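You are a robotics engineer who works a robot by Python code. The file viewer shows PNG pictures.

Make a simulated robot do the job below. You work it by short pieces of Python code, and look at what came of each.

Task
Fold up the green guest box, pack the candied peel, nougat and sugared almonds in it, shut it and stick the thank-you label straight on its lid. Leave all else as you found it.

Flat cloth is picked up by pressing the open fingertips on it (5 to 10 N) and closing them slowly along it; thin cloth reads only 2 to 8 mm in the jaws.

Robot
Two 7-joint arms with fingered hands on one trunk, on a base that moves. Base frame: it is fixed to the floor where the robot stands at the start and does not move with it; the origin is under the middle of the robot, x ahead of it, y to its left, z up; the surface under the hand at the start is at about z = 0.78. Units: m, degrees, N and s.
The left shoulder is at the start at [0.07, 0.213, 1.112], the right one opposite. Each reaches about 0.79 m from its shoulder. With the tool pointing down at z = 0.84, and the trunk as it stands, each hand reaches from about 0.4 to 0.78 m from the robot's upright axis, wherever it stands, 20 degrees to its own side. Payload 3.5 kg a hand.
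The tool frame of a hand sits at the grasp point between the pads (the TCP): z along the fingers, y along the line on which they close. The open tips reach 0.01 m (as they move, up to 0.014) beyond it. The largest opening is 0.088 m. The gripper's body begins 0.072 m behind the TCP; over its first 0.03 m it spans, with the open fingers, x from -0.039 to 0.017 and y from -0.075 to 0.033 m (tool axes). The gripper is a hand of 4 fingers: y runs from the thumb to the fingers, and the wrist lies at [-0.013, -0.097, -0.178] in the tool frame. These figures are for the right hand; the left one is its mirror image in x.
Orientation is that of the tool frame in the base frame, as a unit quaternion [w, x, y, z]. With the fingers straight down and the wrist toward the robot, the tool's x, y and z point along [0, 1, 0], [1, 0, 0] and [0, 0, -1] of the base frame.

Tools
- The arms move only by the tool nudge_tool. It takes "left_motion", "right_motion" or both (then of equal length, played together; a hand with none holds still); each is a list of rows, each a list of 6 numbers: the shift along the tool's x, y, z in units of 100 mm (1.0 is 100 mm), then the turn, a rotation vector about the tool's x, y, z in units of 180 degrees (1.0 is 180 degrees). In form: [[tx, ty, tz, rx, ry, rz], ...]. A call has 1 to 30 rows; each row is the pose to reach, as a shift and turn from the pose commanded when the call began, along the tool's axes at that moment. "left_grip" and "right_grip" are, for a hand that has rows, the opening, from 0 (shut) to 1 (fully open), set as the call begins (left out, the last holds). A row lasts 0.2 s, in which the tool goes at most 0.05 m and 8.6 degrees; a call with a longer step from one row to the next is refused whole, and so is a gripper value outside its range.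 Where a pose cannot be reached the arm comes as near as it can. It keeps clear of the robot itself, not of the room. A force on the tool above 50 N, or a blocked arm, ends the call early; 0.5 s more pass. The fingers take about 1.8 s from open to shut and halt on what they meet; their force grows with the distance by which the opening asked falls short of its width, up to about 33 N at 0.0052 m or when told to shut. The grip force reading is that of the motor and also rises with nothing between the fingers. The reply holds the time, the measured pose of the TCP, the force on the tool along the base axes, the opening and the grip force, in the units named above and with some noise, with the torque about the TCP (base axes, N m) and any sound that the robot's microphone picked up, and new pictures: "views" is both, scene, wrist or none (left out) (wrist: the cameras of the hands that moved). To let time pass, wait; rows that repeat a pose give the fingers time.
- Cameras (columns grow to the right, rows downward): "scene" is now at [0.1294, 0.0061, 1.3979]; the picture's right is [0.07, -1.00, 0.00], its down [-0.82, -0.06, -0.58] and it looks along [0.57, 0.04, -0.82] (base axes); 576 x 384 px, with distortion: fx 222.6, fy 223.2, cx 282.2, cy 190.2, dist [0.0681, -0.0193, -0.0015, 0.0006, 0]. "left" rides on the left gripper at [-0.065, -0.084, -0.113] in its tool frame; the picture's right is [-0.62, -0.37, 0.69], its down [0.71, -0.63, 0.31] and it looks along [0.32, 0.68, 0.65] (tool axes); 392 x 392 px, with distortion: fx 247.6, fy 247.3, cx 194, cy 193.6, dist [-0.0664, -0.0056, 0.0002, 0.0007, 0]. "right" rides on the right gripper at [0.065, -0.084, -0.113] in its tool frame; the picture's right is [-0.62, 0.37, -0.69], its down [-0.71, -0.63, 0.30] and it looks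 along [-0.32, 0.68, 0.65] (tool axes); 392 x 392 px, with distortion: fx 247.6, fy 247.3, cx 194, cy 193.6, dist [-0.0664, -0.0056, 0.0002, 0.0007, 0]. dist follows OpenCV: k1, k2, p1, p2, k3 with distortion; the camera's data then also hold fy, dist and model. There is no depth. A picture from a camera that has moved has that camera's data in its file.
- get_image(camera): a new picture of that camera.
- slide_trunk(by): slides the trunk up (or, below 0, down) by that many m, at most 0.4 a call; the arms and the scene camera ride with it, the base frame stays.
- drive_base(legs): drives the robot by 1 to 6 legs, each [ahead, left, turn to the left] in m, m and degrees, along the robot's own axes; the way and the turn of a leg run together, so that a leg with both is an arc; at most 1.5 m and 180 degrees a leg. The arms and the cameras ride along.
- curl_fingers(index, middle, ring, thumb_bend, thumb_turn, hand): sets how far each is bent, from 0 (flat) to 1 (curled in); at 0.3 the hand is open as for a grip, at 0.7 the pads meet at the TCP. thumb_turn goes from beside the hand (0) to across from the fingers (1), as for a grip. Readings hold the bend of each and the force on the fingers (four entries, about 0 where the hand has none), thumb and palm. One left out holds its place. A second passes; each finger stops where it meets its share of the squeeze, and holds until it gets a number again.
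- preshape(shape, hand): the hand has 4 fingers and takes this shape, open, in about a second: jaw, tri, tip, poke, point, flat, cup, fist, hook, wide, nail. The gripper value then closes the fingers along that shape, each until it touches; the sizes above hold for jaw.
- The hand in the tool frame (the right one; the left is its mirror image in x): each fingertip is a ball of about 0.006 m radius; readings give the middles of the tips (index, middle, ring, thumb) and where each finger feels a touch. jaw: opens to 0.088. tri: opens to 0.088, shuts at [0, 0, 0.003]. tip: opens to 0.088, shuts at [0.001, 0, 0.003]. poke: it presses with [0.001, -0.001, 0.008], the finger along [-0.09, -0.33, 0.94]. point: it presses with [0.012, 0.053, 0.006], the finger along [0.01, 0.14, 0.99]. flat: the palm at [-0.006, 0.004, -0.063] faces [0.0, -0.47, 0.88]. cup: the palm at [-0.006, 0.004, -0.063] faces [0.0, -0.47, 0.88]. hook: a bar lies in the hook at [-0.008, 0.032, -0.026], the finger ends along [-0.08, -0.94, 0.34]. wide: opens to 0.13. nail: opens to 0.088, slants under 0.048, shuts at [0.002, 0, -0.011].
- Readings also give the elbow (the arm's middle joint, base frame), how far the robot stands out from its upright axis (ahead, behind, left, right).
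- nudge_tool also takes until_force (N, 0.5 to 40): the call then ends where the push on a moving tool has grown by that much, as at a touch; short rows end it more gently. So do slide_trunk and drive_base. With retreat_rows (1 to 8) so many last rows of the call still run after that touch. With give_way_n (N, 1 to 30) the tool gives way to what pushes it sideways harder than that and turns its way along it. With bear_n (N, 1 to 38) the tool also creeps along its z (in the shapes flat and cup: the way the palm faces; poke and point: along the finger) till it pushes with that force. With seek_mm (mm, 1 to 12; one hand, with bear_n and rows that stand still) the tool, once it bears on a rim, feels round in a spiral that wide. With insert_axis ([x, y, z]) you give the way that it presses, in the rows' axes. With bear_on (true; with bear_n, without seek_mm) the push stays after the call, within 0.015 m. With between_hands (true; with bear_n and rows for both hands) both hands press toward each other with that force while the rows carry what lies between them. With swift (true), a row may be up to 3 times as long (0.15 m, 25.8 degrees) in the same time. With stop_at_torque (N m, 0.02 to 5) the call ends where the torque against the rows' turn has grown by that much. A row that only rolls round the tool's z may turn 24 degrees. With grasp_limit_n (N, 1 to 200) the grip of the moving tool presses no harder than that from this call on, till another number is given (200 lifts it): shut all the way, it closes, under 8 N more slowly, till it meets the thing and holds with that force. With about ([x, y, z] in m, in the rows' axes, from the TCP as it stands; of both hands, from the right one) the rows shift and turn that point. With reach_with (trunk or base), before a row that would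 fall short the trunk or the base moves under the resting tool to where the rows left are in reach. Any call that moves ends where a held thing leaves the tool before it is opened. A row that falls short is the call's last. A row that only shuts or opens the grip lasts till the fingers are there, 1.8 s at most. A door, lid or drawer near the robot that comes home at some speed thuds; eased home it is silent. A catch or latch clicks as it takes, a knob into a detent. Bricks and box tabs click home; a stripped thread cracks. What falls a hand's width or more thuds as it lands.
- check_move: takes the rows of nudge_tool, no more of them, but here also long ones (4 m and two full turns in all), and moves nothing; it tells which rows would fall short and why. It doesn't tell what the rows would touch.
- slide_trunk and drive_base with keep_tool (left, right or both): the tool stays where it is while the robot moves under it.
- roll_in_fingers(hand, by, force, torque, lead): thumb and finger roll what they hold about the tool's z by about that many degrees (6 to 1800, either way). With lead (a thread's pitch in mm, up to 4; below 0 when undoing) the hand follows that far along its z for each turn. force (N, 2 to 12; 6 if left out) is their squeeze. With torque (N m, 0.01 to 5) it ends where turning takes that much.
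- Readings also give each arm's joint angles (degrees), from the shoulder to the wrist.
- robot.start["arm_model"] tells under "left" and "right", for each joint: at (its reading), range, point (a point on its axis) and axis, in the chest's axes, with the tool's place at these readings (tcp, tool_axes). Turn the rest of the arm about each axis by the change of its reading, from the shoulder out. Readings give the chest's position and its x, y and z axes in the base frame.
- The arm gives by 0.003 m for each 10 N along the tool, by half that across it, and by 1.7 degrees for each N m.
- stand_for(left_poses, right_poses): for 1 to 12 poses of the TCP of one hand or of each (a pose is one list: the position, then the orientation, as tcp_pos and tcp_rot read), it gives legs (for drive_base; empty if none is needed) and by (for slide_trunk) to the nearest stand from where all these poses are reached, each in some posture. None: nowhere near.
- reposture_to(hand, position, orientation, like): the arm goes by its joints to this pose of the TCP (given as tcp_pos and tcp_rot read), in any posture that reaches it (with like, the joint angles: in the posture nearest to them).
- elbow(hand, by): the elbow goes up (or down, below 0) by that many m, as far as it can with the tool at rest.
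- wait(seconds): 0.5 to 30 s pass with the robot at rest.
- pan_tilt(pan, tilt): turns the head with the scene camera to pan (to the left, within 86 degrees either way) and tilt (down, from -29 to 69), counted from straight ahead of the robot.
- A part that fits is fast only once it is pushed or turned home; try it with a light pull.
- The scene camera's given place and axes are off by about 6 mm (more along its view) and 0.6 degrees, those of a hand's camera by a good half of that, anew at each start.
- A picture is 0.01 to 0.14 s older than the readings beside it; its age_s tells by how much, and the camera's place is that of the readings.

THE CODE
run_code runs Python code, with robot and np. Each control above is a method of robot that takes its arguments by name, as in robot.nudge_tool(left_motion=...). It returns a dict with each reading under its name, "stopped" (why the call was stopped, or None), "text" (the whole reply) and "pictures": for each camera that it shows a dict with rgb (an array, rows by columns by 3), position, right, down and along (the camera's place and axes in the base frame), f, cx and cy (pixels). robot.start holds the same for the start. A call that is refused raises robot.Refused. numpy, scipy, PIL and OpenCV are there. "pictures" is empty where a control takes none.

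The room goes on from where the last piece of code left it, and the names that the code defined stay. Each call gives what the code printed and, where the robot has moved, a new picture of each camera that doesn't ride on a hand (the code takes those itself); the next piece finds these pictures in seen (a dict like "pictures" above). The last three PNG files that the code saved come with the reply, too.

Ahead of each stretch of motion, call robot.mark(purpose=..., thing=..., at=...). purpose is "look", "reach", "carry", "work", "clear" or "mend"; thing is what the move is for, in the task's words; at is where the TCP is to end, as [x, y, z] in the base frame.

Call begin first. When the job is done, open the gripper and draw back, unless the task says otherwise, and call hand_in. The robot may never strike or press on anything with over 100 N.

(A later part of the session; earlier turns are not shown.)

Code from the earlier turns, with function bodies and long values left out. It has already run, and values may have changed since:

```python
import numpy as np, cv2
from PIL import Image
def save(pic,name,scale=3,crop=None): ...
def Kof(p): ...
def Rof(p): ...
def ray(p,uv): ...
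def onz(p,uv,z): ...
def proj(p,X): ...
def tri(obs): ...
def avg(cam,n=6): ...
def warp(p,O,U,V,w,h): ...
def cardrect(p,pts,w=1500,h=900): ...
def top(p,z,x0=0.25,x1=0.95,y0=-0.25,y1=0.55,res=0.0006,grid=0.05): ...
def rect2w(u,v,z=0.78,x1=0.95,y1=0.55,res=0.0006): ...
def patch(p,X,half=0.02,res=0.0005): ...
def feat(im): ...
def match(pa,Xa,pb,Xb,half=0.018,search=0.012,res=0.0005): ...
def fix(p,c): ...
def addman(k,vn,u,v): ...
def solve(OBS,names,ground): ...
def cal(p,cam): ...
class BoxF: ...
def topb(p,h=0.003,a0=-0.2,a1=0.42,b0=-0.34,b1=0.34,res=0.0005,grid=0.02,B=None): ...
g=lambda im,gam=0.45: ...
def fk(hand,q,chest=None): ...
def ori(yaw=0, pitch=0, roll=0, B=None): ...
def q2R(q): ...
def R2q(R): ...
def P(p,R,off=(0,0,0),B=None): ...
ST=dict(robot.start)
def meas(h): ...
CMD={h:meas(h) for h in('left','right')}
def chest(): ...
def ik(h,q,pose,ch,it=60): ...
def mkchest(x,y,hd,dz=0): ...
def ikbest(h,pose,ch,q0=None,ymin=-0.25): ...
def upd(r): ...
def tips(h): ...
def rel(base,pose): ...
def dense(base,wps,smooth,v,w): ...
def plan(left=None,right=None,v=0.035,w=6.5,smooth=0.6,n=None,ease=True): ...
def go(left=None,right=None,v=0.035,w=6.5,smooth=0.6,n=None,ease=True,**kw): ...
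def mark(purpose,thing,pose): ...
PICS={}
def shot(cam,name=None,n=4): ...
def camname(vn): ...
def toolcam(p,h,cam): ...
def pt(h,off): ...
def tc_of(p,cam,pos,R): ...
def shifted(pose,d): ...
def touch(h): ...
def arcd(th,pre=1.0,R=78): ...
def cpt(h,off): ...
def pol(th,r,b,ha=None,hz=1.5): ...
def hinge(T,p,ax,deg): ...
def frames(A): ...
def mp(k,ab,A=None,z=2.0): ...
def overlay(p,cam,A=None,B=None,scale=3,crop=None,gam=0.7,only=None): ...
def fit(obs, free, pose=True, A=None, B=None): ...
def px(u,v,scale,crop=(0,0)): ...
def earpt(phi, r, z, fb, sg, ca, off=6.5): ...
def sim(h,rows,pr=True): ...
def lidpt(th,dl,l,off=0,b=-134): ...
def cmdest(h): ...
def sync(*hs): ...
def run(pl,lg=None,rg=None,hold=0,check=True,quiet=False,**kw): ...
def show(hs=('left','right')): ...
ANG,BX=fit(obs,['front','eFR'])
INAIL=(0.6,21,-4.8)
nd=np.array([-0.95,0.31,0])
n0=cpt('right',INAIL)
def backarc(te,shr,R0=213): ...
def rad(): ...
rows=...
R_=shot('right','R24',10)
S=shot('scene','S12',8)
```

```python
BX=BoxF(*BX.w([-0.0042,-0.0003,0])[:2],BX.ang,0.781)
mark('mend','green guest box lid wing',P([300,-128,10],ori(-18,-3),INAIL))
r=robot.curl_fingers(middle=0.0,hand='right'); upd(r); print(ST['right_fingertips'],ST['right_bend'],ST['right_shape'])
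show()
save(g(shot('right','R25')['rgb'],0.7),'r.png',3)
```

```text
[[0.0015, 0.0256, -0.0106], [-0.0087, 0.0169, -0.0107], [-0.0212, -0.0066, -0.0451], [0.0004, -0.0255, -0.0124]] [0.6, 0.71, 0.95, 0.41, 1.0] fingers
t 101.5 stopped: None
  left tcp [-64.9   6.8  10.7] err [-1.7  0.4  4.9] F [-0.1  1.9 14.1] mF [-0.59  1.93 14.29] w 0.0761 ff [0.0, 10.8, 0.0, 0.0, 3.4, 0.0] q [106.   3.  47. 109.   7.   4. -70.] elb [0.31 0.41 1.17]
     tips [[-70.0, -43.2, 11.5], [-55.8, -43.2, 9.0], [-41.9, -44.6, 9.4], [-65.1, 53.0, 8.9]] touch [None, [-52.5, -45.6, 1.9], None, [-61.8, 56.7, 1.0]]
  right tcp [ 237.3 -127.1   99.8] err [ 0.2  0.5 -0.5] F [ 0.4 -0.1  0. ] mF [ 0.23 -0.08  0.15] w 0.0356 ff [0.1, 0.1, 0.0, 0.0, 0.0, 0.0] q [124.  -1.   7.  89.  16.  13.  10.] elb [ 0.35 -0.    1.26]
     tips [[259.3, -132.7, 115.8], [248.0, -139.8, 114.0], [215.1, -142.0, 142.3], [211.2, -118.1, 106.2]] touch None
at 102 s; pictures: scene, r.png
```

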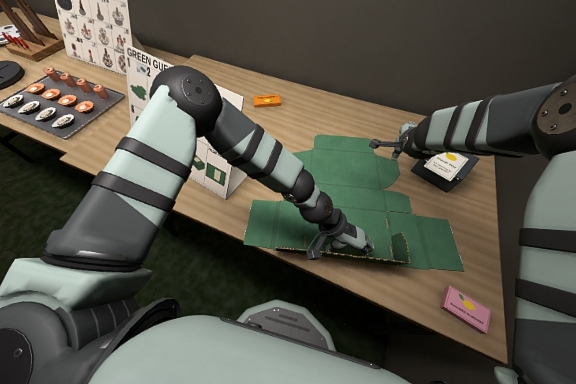

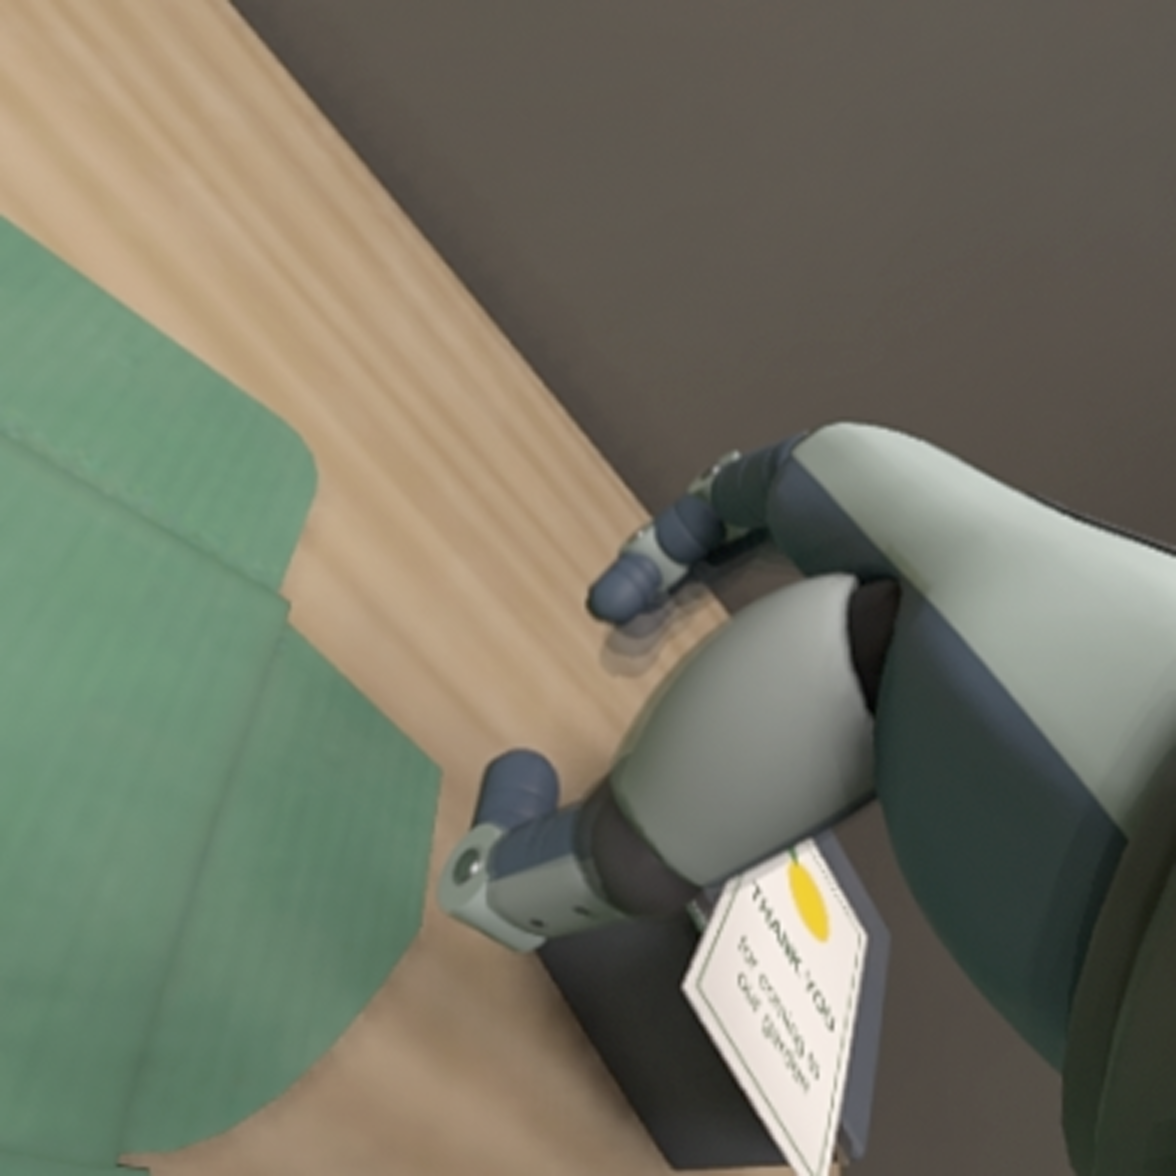

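```python
Rw=ori(-18,-3)
wps=[P([290,-128,65],ori(-18,2),INAIL),P([303,-129,26],Rw,INAIL)]
pl=plan(right=wps,v=0.025); sim('right',pl['right']); r=run(pl,hold=1)
print(ST['right_fingertips'],ST['right_bend'],ST['right_shape'])
R_=shot('right','R26'); save(g(R_['rgb'],0.7),'r.png',3)
Image.fromarray(topb(cal(R_,'right'),0.002,0.2,0.36,-0.22,-0.04,0.0002,0.01)).save('t0.png')
```

```text
right sim: maxerr 0.0000 minmargin 21 elbow y range -0.005 0.006 end q [101.  -2.   6.  48.  13. -19.   4.]
t 105.8 stopped: None
  right tcp [ 282.7 -121.2   21. ] err [ 0.   1.8 -1.3] F [-0.6 -0.5  0.5] mF None w 0.0348 ff [0.1, 0.1, 0.0, 0.0, 0.1, 0.1] q [102.  -2.   6.  49.  13. -19.   5.] elb [0.38 0.01 1.14]
     tips [[307.8, -128.7, 30.0], [364.9, -157.4, 31.9], [272.2, -139.9, 66.5], [259.3, -113.0, 34.8]] touch None
[[0.0008, 0.0257, -0.0105], [-0.0086, 0.0887, -0.0159], [-0.0212, -0.0066, -0.0451], [0.0004, -0.0255, -0.0124]] [0.61, 0.0, 0.95, 0.41, 1.0] fingers
at 106 s; pictures: scene, r.png, t0.png
```

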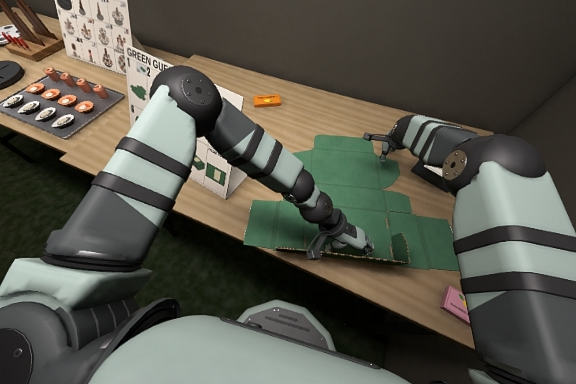

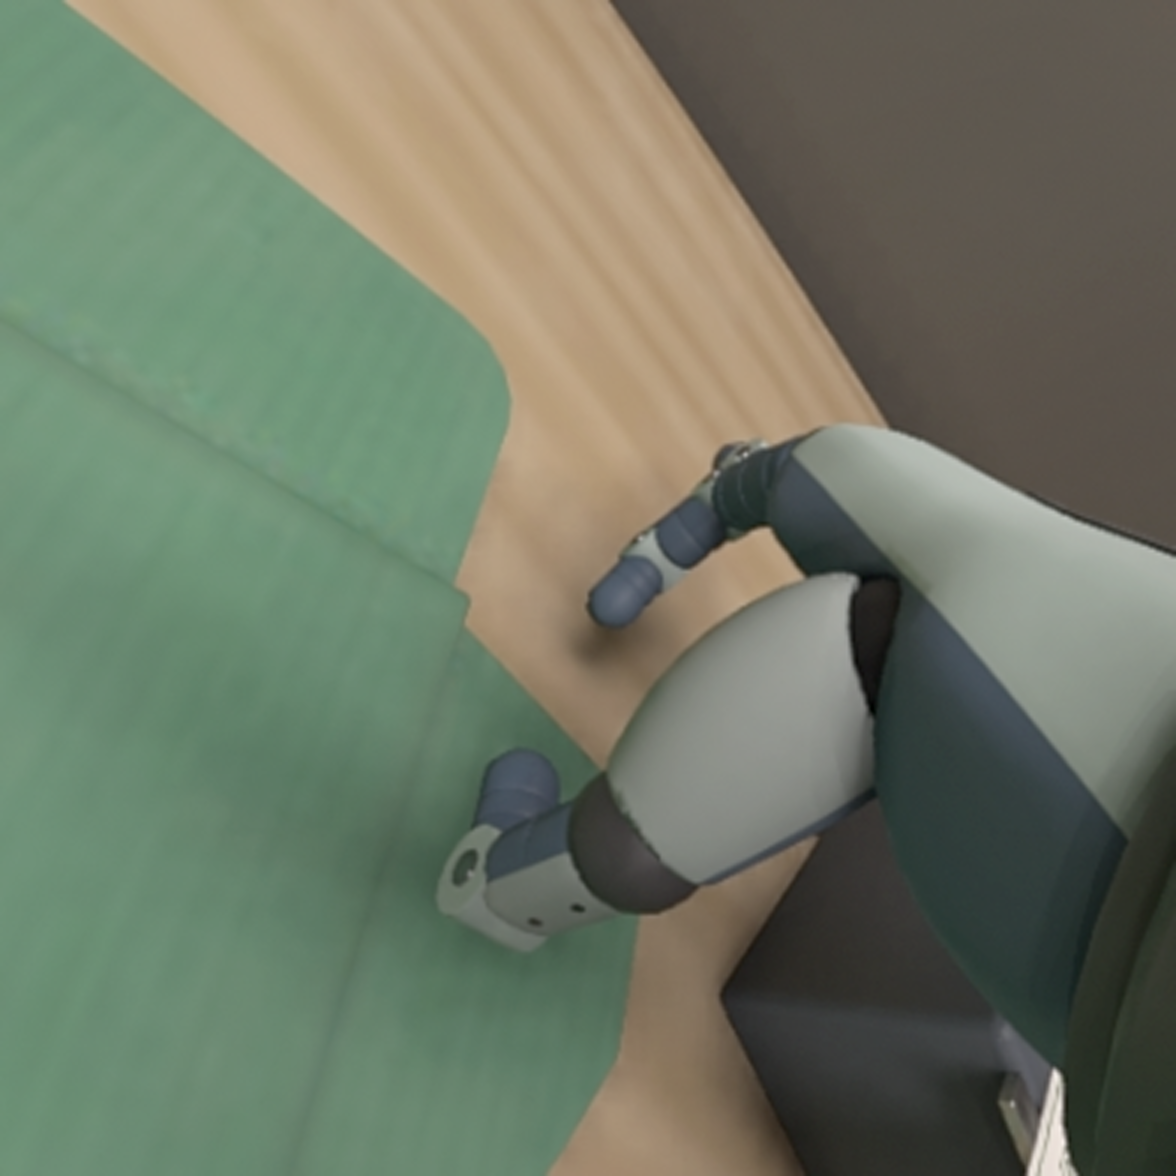

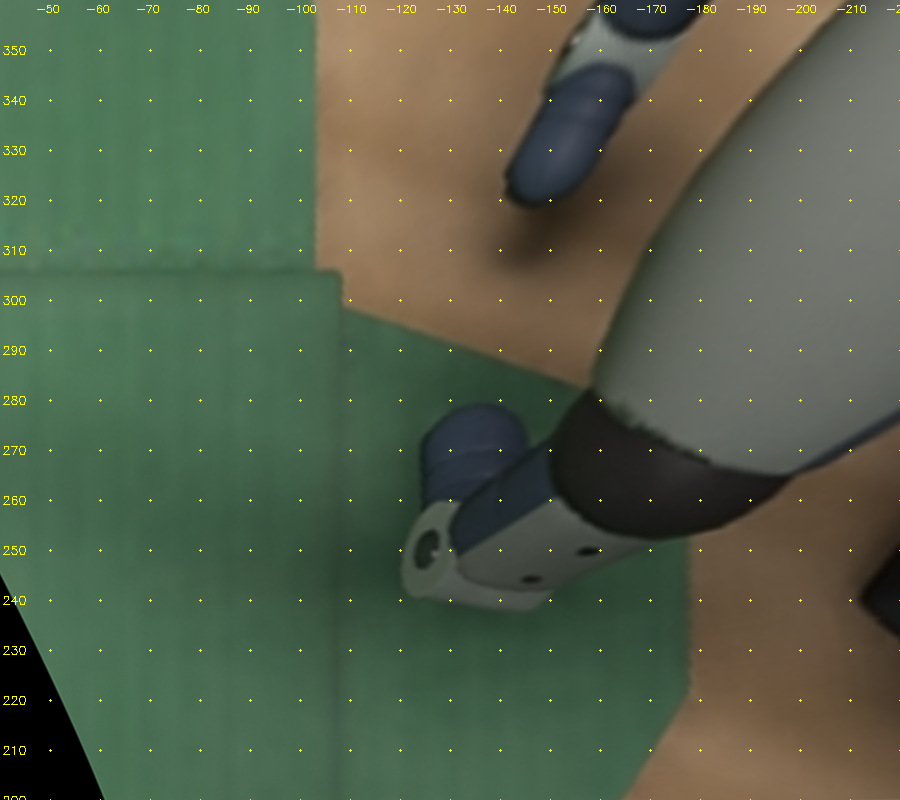

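```python
IX=(0.8,25.7,-10.5); Rw=ori(-18,-2.3)
mark('mend','green guest box lid wing',P([303,-129,6],Rw,IX))
r=go(right=[P([303,-129.3,9],Rw,IX)],v=0.012,quiet=True)
r=run({'right':[CMD['right']]*5},bear_n=3.5)
base=CMD['right']
c=BX.b(tips('right')[0])*1000; dist=(c[0]-299)*0.947+(c[1]+108.5)*(-0.32); print('dist to edge',dist)
D=dist-3.9+3.5
mark('work','green guest box lid wing',shifted(base,nd*D))
r=run({'right':[shifted(base,nd*D*f) for f in (0.25,0.5,0.7,0.85,1)]},hold=2,bear_n=3.5)
print(ST['right_fingertips'],ST.get('right_touch'),ST['left_mean force'])
c=BX.b(tips('right')[0])*1000; print('dist to edge',(c[0]-299)*0.947+(c[1]+108.5)*(-0.32))
R_=shot('right','R27',1)
Image.fromarray(topb(cal(R_,'right'),0.002,0.2,0.36,-0.22,-0.04,0.0002,0.01)).save('t0.png')
```

```text
t 109.5 stopped: None
  right tcp [ 277.9 -121.7   -5.1] err [-0.1 -0.3  1.3] F [-0.5 -1.7  4.5] mF [ 0.03 -0.33  1.36] w 0.0347 ff [2.1, 0.0, 0.1, 0.0, 2.0, 0.1] q [ 98.  -2.   6.  48.  13. -16.   5.] elb [0.38 0.01 1.13]
     tips [[301.4, -128.2, 4.4], [360.0, -157.9, 6.8], [266.9, -140.4, 40.3], [254.4, -113.5, 8.4]] touch [[300.2, -125.0, -2.5], None, None, [259.2, -111.5, 0.9]]
dist to edge 8.55906594305721
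t 111.3 stopped: None
  right tcp [ 272.  -118.7   -3.7] err [ 0.3 -0.1  1.2] F [ 2.  -0.4  3.8] mF [ 2.24 -0.66  2.91] w 0.0358 ff [3.1, 0.0, 0.1, 0.0, 1.5, 0.0] q [100.  -2.   6.  53.  13. -13.   6.] elb [0.38 0.01 1.14]
     tips [[297.6, -126.1, 5.2], [354.1, -154.9, 8.5], [260.8, -137.3, 41.6], [248.4, -110.4, 9.7]] touch [[295.3, -123.9, 1.3], None, None, [253.3, -107.4, 2.2]]
[[0.001, 0.0262, -0.01], [-0.0086, 0.0887, -0.0159], [-0.0212, -0.0066, -0.0451], [0.0004, -0.0255, -0.0124]] [[0.0023, 0.0235, -0.006], None, None, [0.0048, -0.0215, -0.005]] [-0.26, 1.01, 13.34]
dist to edge 4.276830610580763
at 112 s; pictures: scene, t0.png
```

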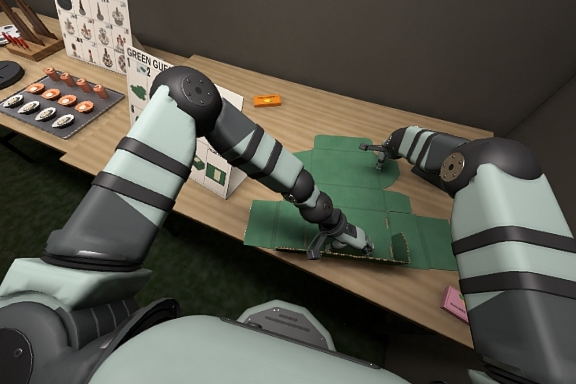

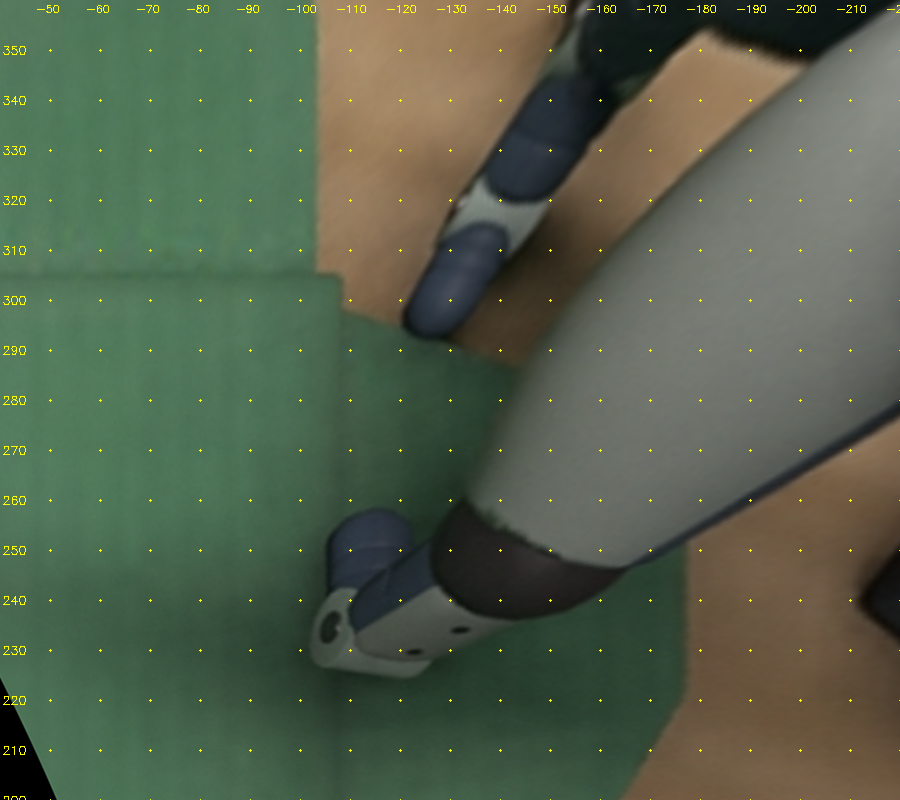

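```python
INAIL=(0.8,22.5,-4.5)
n0=cpt('right',INAIL); print(n0)
rows=[P(n0+backarc(te,s_,216)+[0,0.3*min(s_,2.5),0],ori(-18,p),INAIL) for te,s_,p in((0,0.8,-5),(0,1.8,-7),(0.25,2.3,-7),(0.8,2.4,-7),(1.8,2.4,-7),(3.3,2.4,-7),(5.3,2.5,-7),(7.5,2.6,-7))]
mark('work','green guest box back wall',rows[-1])
r=run({'right':rows},hold=2); rad()
if ST['right_finger forces'][0]>1.5:
    r=robot.curl_fingers(middle=0.55,hand='right'); upd(r); print(ST['right_fingertips'],ST['right_bend'],ST['right_finger forces'])
    r=robot.wait(seconds=1.6); upd(r); print(ST['right_fingertips'],ST['right_bend'],ST.get('right_touch')); show(['right']); rad()
R_=shot('right','R28',1); save(g(R_['rgb'],0.7),'r.png',5,(120,120,320,320))
```

```text
[ 293.47762054 -124.94919857   -1.27679717]
t 112.7 stopped: stopped in row 3 (right hand): the held thing left the tool; the commanded pose is now the measured one
  !! ['stopped in row 3 (right hand): the held thing left the tool; the commanded pose is now the measured one']
  right tcp [ 270.4 -119.    -3.4] err [0.3 0.  0.7] F [2.1 0.2 2.2] mF None w 0.0361 ff [2.3, 0.0, 0.0, 0.0, 0.0, 0.1] q [100.  -2.   6.  50.  12. -17.   5.] elb [0.38 0.   1.14]
     tips [[296.1, -126.4, 5.1], [353.1, -154.7, 4.9], [261.2, -138.4, 42.0], [247.3, -111.2, 11.1]] touch [[293.4, -124.9, 1.5], None, None, None]
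ball r 219.1 ang 0.9 radial 2.3 tang 2.87 lat -0.7
[[0.0008, 0.0239, -0.0095], [-0.0125, 0.0726, -0.0024], [-0.0212, -0.0066, -0.0451], [0.0004, -0.0255, -0.0124]] [0.61, 0.14, 0.95, 0.41, 1.0] [0.0, 9.5, 0.0, 0.0, 0.0, 0.0]
[[0.0008, 0.0239, -0.0095], [-0.0125, 0.0726, -0.0024], [-0.0212, -0.0066, -0.0451], [0.0004, -0.0255, -0.0124]] [0.61, 0.15, 0.95, 0.41, 1.0] [None, [-0.0105, 0.0758, 0.0014], None, None]
t 115.8 stopped: None
  right tcp [ 274.2 -119.1    3.9] err [ 4.2 -0.2  8. ] F [3.4 0.3 9.7] mF [3.26 0.09 9.51] w 0.0344 ff [0.0, 9.3, 0.0, 0.0, 0.0, 0.1] q [100.  -2.   6.  51.  12. -16.   5.] elb [0.38 0.01 1.14]
     tips [[297.7, -125.8, 12.1], [339.6, -153.1, 2.4], [263.8, -138.1, 49.3], [250.7, -111.2, 17.7]] touch [None, [343.0, -152.1, -1.6], None, None]
ball r 220.9 ang 2.8 radial 3.7 tang 9.34 lat 0.1
at 116 s; pictures: scene, r.png
```

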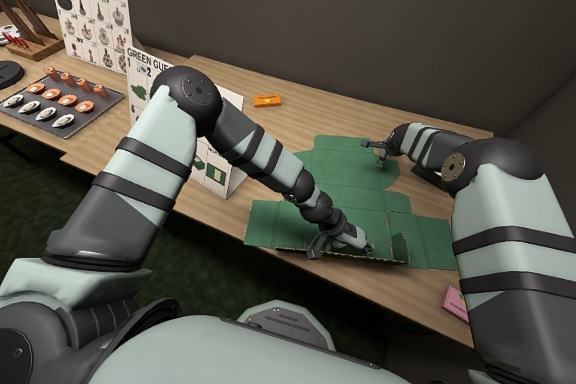

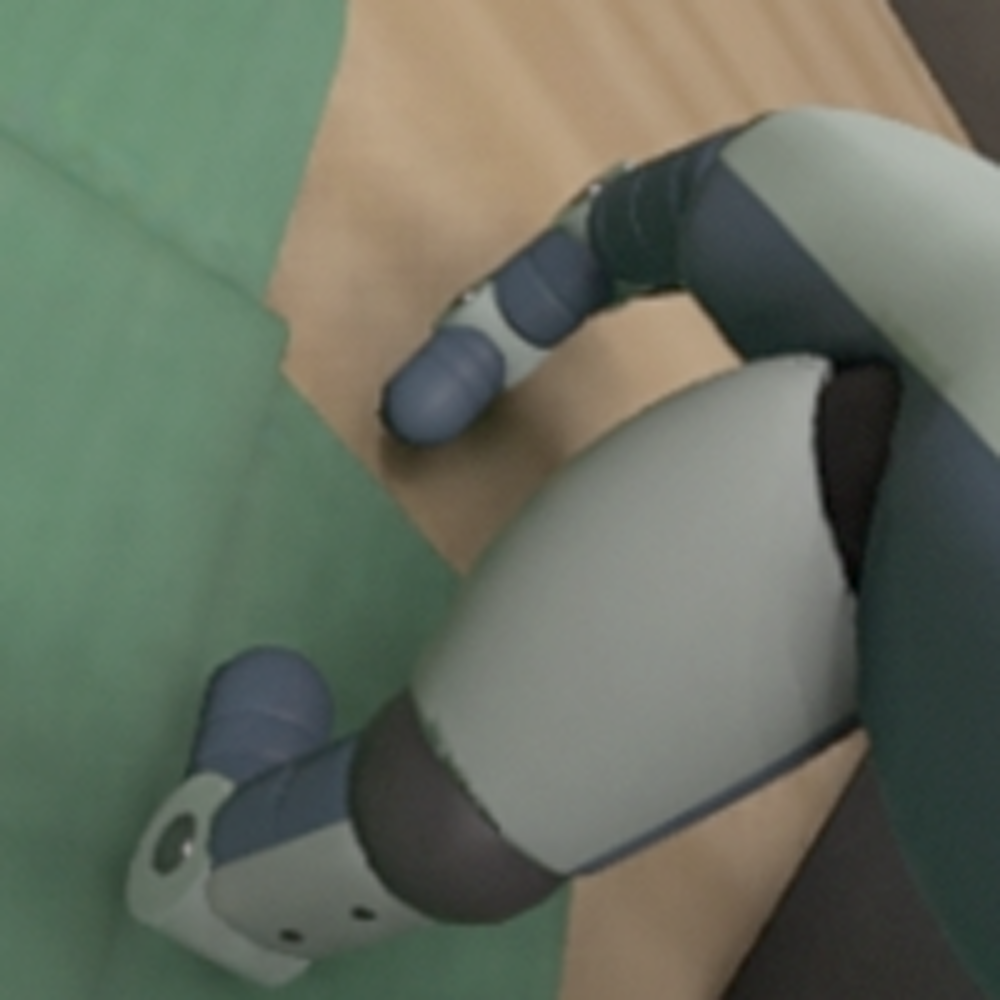

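```python
mark('mend','green guest box lid wing',P([302,-129,6],Rw,IX))
r=robot.curl_fingers(middle=0.0,hand='right'); upd(r); show(['right']); sync('right')
IX=(0.8,25.0,-10.2); Rw=ori(-18,-3.8)
r=go(right=[P([301,-128.5,9.5],Rw,IX),P([302.5,-129,7.5],Rw,IX)],n=3); print(ST['right_fingertips'])
r=run({'right':[CMD['right']]*4},bear_n=2.5)
base=CMD['right']
c=BX.b(tips('right')[0])*1000; dist=(c[0]-298.5)*0.947+(c[1]+108.5)*(-0.32); print('dist to edge',dist)
D=dist-3.9+4.5
mark('work','green guest box lid wing',shifted(base,nd*D))
r=run({'right':[shifted(base,nd*D*f) for f in (0.25,0.5,0.7,0.85,1)]},hold=2,bear_n=2.5)
print(ST['right_fingertips'],ST.get('right_touch'),ST['left_mean force'])
c=BX.b(tips('right')[0])*1000; print('dist to edge',(c[0]-298.5)*0.947+(c[1]+108.5)*(-0.32))
```

```text
t 117.5 stopped: None
  right tcp [ 271.2 -117.7   -1.5] err [1.1 1.2 2.6] F [1.3 0.2 3.2] mF [1.02 0.41 5.1 ] w 0.0338 ff [3.6, 0.1, 0.1, 0.0, 0.0, 0.0] q [100.  -2.   6.  50.  12. -17.   5.] elb [0.38 0.   1.13]
     tips [[295.2, -124.4, 7.6], [355.5, -157.8, 7.9], [261.9, -137.2, 43.9], [248.0, -110.0, 12.9]] touch [[292.4, -120.4, 1.8], None, None, None]
t 118.7 stopped: None
  right tcp [ 277.4 -122.2   -0.5] err [-0.5 -0.3  0.5] F [-0.2 -0.9  0.4] mF None w 0.0345 ff [0.0, 0.0, 0.0, 0.0, 0.0, 0.1] q [ 99.  -2.   6.  47.  12. -18.   5.] elb [0.38 0.01 1.13]
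     tips [[301.3, -129.1, 8.8], [360.5, -160.1, 10.2], [267.6, -141.3, 44.9], [254.3, -114.0, 13.7]] touch None
[[0.001, 0.0241, -0.0111], [-0.0098, 0.0898, -0.0172], [-0.0212, -0.0066, -0.0451], [0.0004, -0.0255, -0.0124]]
t 120.2 stopped: None
  right tcp [ 277.9 -122.7   -3.9] err [ 0.1 -0.   0.6] F [ 0.8 -0.1  2. ] mF [ 0.27 -0.01  1.14] w 0.0344 ff [2.7, 0.0, 0.0, 0.0, 0.0, 0.0] q [ 98.  -2.   6.  47.  12. -18.   5.] elb [0.38 0.01 1.12]
     tips [[301.7, -129.6, 5.6], [360.6, -159.5, 5.9], [267.8, -141.8, 41.5], [254.6, -114.6, 10.2]] touch [[300.2, -125.0, 0.1], None, None, None]
dist to edge 9.77995274511077
t 122.2 stopped: None
  right tcp [ 268.5 -119.5   -2.8] err [ 0.6 -0.2  0.7] F [ 3.7 -1.6  2.2] mF [ 3.72 -1.11  2.68] w 0.0373 ff [4.3, 0.0, 0.0, 0.0, 0.0, 0.0] q [101.  -2.   6.  52.  13. -15.   5.] elb [0.38 0.   1.14]
     tips [[294.3, -128.5, 6.1], [351.2, -156.4, 6.9], [258.5, -138.5, 42.7], [245.3, -111.4, 11.3]] touch [[291.5, -126.5, 1.9], None, None, None]
[[-0.0004, 0.0267, -0.0107], [-0.0089, 0.0892, -0.0158], [-0.0212, -0.0066, -0.0451], [0.0004, -0.0255, -0.0124]] [[0.0006, 0.0237, -0.0063], None, None, None] [-0.91, 1.53, 14.7]
dist to edge 2.4695617506111933
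at 122 s; pictures: scene
```

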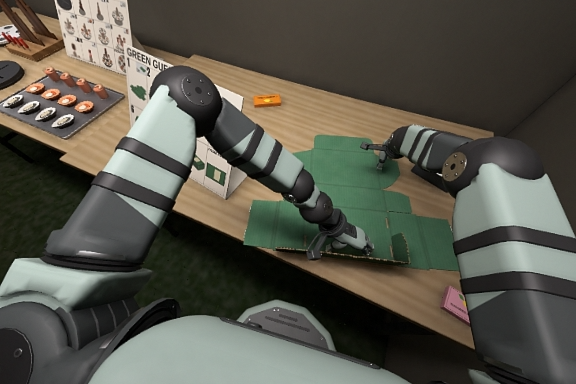

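```python
n0=cpt('right',INAIL); print(n0)
rows=[P(n0+backarc(te,s_,216)+[0,0.3*min(s_,2.5),0],ori(-18,p),INAIL) for te,s_,p in((0.1,0.7,-4.5),(0.3,1.2,-5.5),(0.8,1.4,-7),(1.8,1.4,-8),(3.3,1.4,-8),(5.3,1.5,-8),(7.8,1.6,-8))]
mark('work','green guest box back wall',rows[-1])
r=run({'right':rows},hold=2)
if not r['stopped']: rad()
if not r['stopped'] and ST['right_finger forces'][0]>1.5 and BX.b(tips('right')[0])[2]>0.028:
    r=robot.curl_fingers(middle=0.55,hand='right'); upd(r); print(ST['right_fingertips'],ST['right_bend'],ST['right_finger forces'])
    r=robot.wait(seconds=1.6); upd(r); print(ST['right_fingertips'],ST['right_bend'],ST.get('right_touch')); show(['right']); rad()
R_=shot('right','R28',1); save(g(R_['rgb'],0.7),'r.png',5,(120,120,320,320))
```

```text
[ 289.7635006  -125.69485592   -0.53668577]
t 124.8 stopped: None
  right tcp [ 265.6 -119.8   27.2] err [ 1.4 -0.9 -0. ] F [ 4.  -1.7 -0.1] mF [ 3.66 -1.3  -0.23] w 0.0388 ff [4.2, 0.1, 0.0, 0.0, 0.1, 0.0] q [104.  -2.   6.  52.  13. -23.   4.] elb [0.38 0.   1.16]
     tips [[294.2, -128.2, 32.9], [349.0, -156.1, 30.7], [258.8, -139.7, 72.9], [243.3, -112.2, 43.0]] touch [[290.1, -131.1, 28.0], None, None, None]
ball r 219.5 ang 8.2 radial 3.6 tang -0.75 lat -1.3
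[[0.0004, 0.0278, -0.0099], [-0.0114, 0.0341, 0.007], [-0.0212, -0.0066, -0.0451], [0.0004, -0.0255, -0.0124]] [0.56, 0.43, 0.95, 0.41, 1.0] [4.4, 0.0, 0.0, 0.1, 0.1, 0.0]
[[0.0012, 0.0277, -0.0094], [-0.0107, 0.0248, 0.0026], [-0.0212, -0.0066, -0.0451], [0.0004, -0.0255, -0.0124]] [0.58, 0.54, 0.95, 0.41, 1.0] [[-0.001, 0.0254, -0.006], [-0.0102, 0.0247, -0.0046], None, None]
t 127.8 stopped: None
  right tcp [ 266.6 -119.3   26.2] err [ 2.4 -0.4 -1. ] F [ 3.8 -0.9 -0.8] mF [ 5.71 -2.41 -0.01] w 0.0379 ff [5.4, 2.2, 0.0, 0.0, 0.0, 0.0] q [104.  -2.   6.  52.  13. -23.   4.] elb [0.38 0.   1.16]
     tips [[294.3, -127.0, 31.8], [286.3, -137.0, 20.4], [259.6, -139.2, 71.8], [244.2, -111.6, 41.9]] touch [[291.0, -128.3, 28.8], [287.3, -136.7, 27.5], None, None]
ball r 219.4 ang 7.9 radial 5.7 tang -0.80 lat -2.4
at 128 s; pictures: scene, r.png
```

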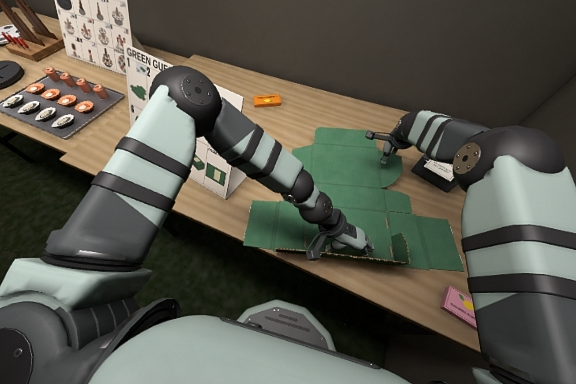

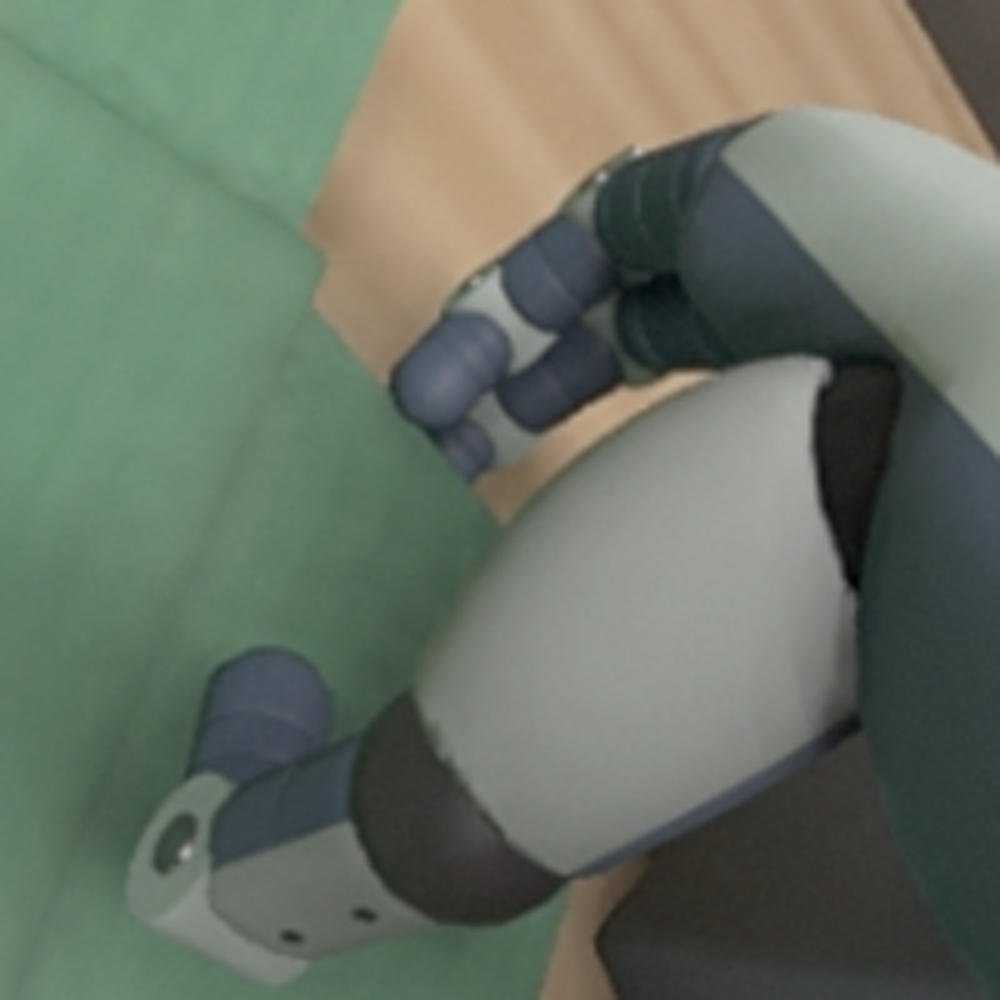

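```python
mark('work','green guest box back wall',P(lidpt(40,22,123,0,-137),ori(-10,-5)))
r=robot.curl_fingers(index=0.36,hand='right'); upd(r); show(['right']); print(ST['right_fingertips'])
MD=tuple(np.array(ST['right_fingertips'][1])*1000)
m0=cpt('right',MD); print('cmd middle',m0, 'r',np.hypot(m0[0]-77,m0[2]-1.5))
def mpose(th,d,yaw,pitch,off=0,dl=None,b=-136.5,roll=0):
    dl=min(22,1.1*th) if dl is None else dl
    return P(lidpt(th,dl,132.4-d,off,b),ori(yaw,pitch,roll),MD)
for th,d,off in((4.5,1,5),(8,2,4),(13,4,2),(20,6.5,0),(28,9,0)): x=lidpt(th,min(22,1.1*th),132.4-d,off); print(th,np.round(x,1),np.hypot(x[0]-77,x[2]-1.5))
```

```text
t 129.4 stopped: None
  right tcp [ 264.  -118.7   27.1] err [-0.1  0.2 -0.1] F [ 0.7 -0.4 -0.8] mF [ 2.08 -0.61 -0.2 ] w 0.0405 ff [0.3, 0.5, 0.0, 0.0, 0.0, 0.1] q [104.  -2.   6.  52.  13. -23.   4.] elb [0.38 0.   1.16]
     tips [[292.9, -124.3, 23.2], [283.3, -135.0, 21.4], [257.4, -138.7, 72.8], [241.8, -111.1, 42.9]] touch [[290.5, -124.9, 29.1], [286.0, -135.9, 28.9], None, None]
[[0.0035, 0.0295, -0.0002], [-0.0096, 0.0239, 0.0024], [-0.0212, -0.0066, -0.0451], [0.0004, -0.0255, -0.0124]]
cmd middle [ 283.37128787 -135.23750993   21.53304094] r 207.3413397950313
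4.5 [ 286.2 -134.    24.3] 210.43738919076523
8 [ 281.2 -134.    46.4] 209.0897272396498
13 [ 269.  -134.    76.4] 206.07820756746173
20 [ 244.8 -134.   112.8] 201.33439018660835
28 [ 226.1 -134.   133.1] 198.861884355096
at 130 s; pictures: scene
```

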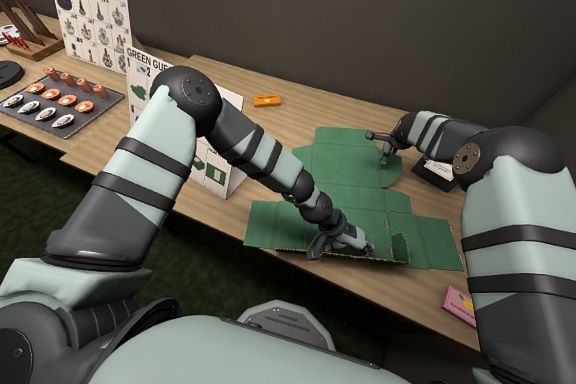

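```python
BX=BoxF(*BX.w([-0.0015,0,0])[:2],BX.ang,0.781)
wps=[mpose(th,d,y,p,off,b=-135) for th,d,off,y,p in((5,3,6,-18,-8),(8,3.2,4,-18,-8),(13,4.5,2,-17,-8),(20,6.5,0,-15,-7),(28,9,0,-12,-5),(36,11,0,-9,-3))]
pl=plan(right=wps,v=0.022,smooth=0.3); sim('right',pl['right'])
r=run(pl,hold=2); rad(); print(ST['right_fingertips'],ST['left_mean force'])
R_=shot('right','R29',2); S=shot('scene','S13',3)
A=dict(ANG,back=36,lid=22,wingR=15)
Image.fromarray(overlay(R_,'right',A,BX,3)).save('r.png'); Image.fromarray(overlay(S,'scene',A,BX,5,(200,90,490,300))).save('s.png')
```

```text
right sim: maxerr 0.0001 minmargin 22 elbow y range -0.042 0.003 end q [137.   5.   6.  93.   8. -10.  -3.]
t 134.0 stopped: None
  right tcp [ 180.7 -121.6  153. ] err [-2.6  0.2 -1.5] F [-0.6  0.1  0.5] mF [-0.07 -0.43  0.28] w 0.055 ff [0.1, 0.1, 0.0, 0.0, 0.0, 0.0] q [138.   5.   6.  94.   8. -10.  -3.] elb [ 0.32 -0.04  1.31]
     tips [[222.8, -123.4, 148.2], [200.4, -133.7, 148.1], [173.2, -141.7, 198.5], [156.2, -117.3, 166.7]] touch None
ball r 206.8 ang 45.2 radial 0.1 tang 0.25 lat -0.4
[[0.0049, 0.0421, 0.0026], [-0.0088, 0.0216, 0.0038], [-0.0212, -0.0066, -0.0451], [0.0004, -0.0255, -0.0124]] [-1.26, 1.61, 14.21]
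at 135 s; pictures: scene, r.png, s.png
```

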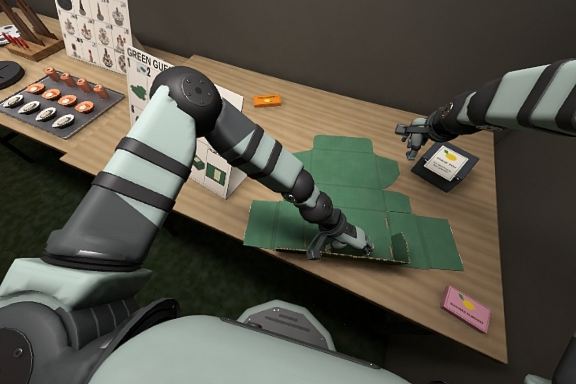

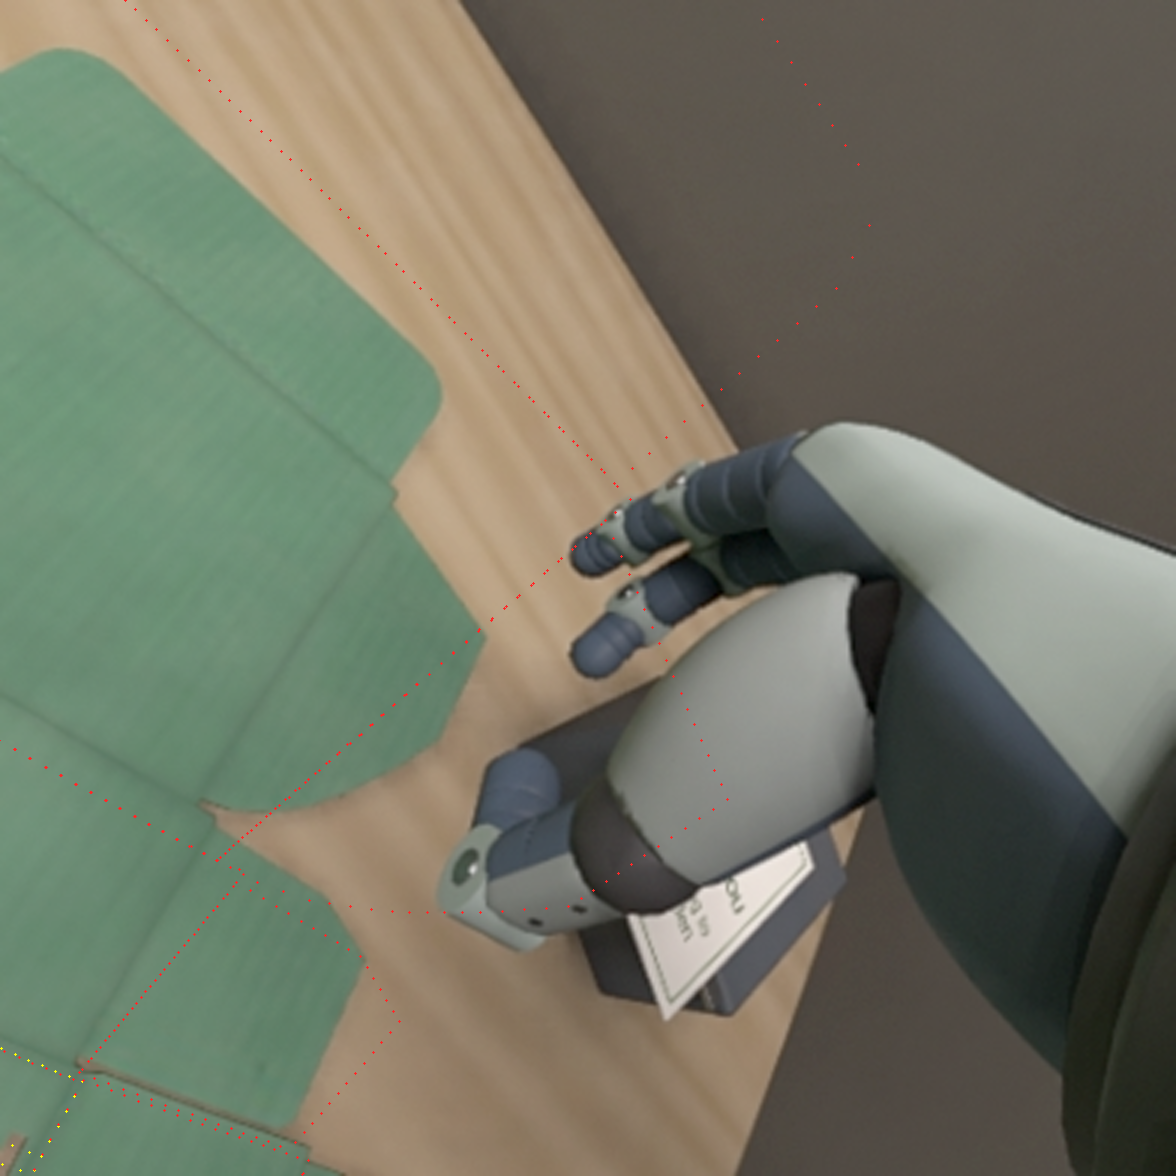

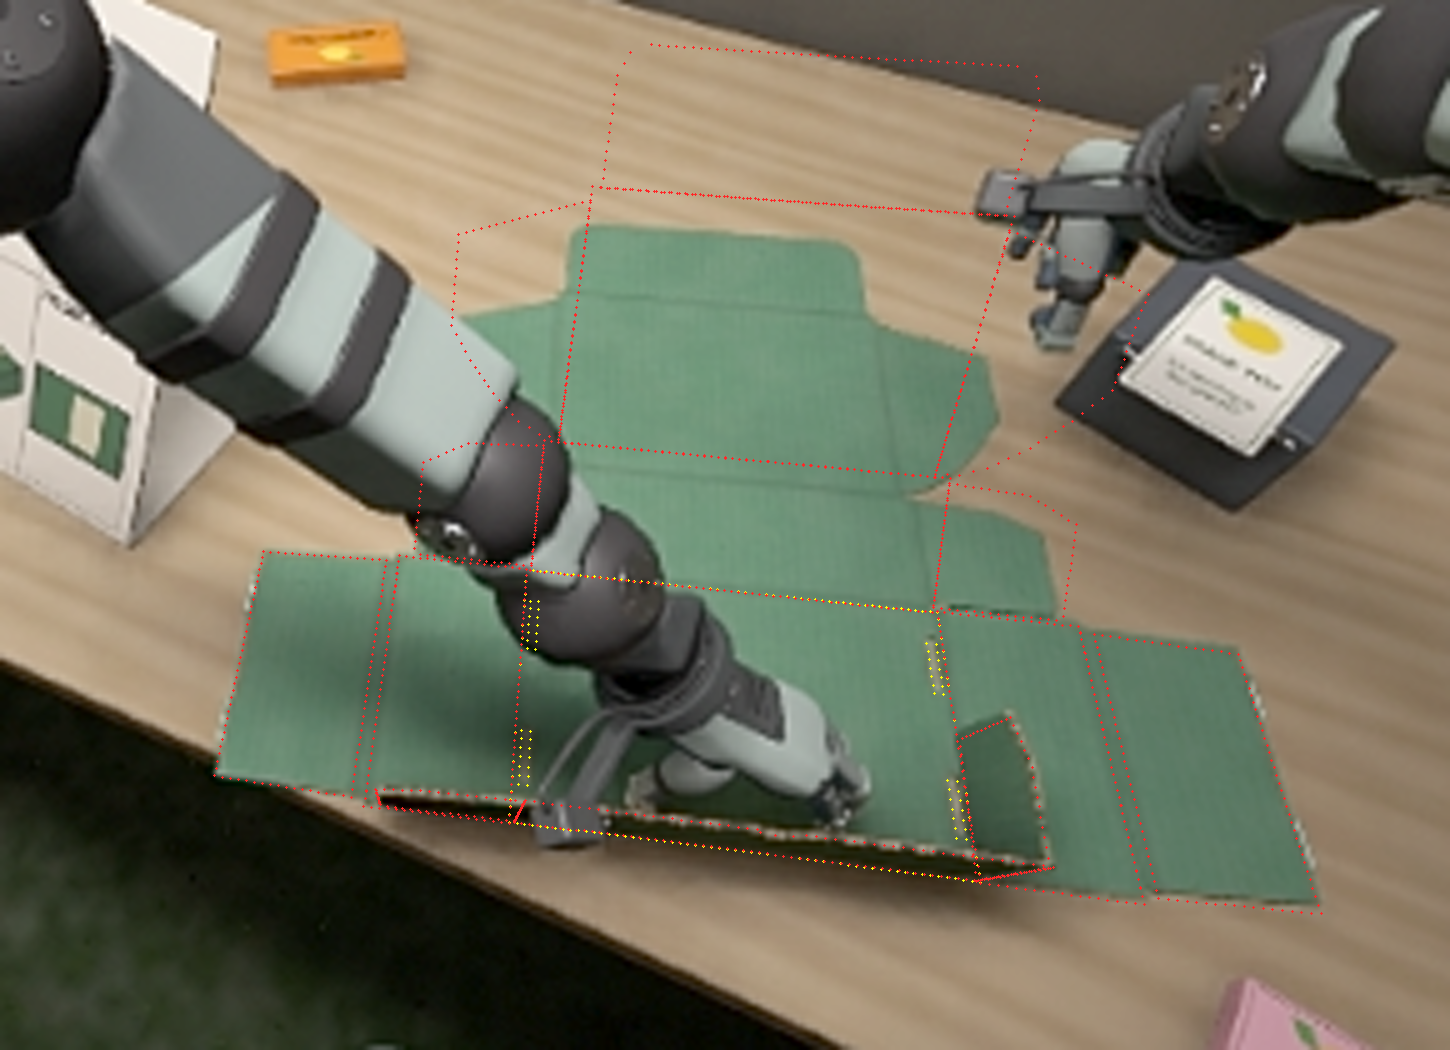

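```python
tc=toolcam(PICS['R29'],'right','right')
def onx(tc,uv,x): d=ray(tc,uv)[0]; o=tc['position']; return ((o+d*(x/1000-o[0])/d[0])*1000).round(1)
print('mid tip',onx(tc,px(597,653,3),-8.8),'DIP hub',onx(tc,px(628,595,3),-2.5),'idx tip',onx(tc,px(592,553,3),4.9),'idx DIP',onx(tc,px(616,516,3),11),'idx PIP',onx(tc,px(679,481,3),12))
Bp=BoxF(*BX.w([0.0015,0,0])[:2],BX.ang,0.781)
ims=[]
for n,A in(('R29',ANG),):
    Image.fromarray(overlay(PICS[n],'right',A,BX,4,(0,0,260,392))).save('r.png')
Image.fromarray(overlay(PICS['R28'],'right',dict(ANG,back=5,lid=4,wingR=5),BX,3)).save('r0.png')
Image.fromarray(overlay(seen['scene'],'scene',ANG,BX,5,(200,90,490,300))).save('s.png')
```

```text
mid tip [-8.8 25.6  5.2] DIP hub [-2.5 35.2 -5.6] idx tip [ 4.9 49.5  7.3] idx DIP [11.  49.5 -6.3] idx PIP [ 12.   48.9 -26.8]
at 135 s; pictures: r.png, r0.png, s.png
```

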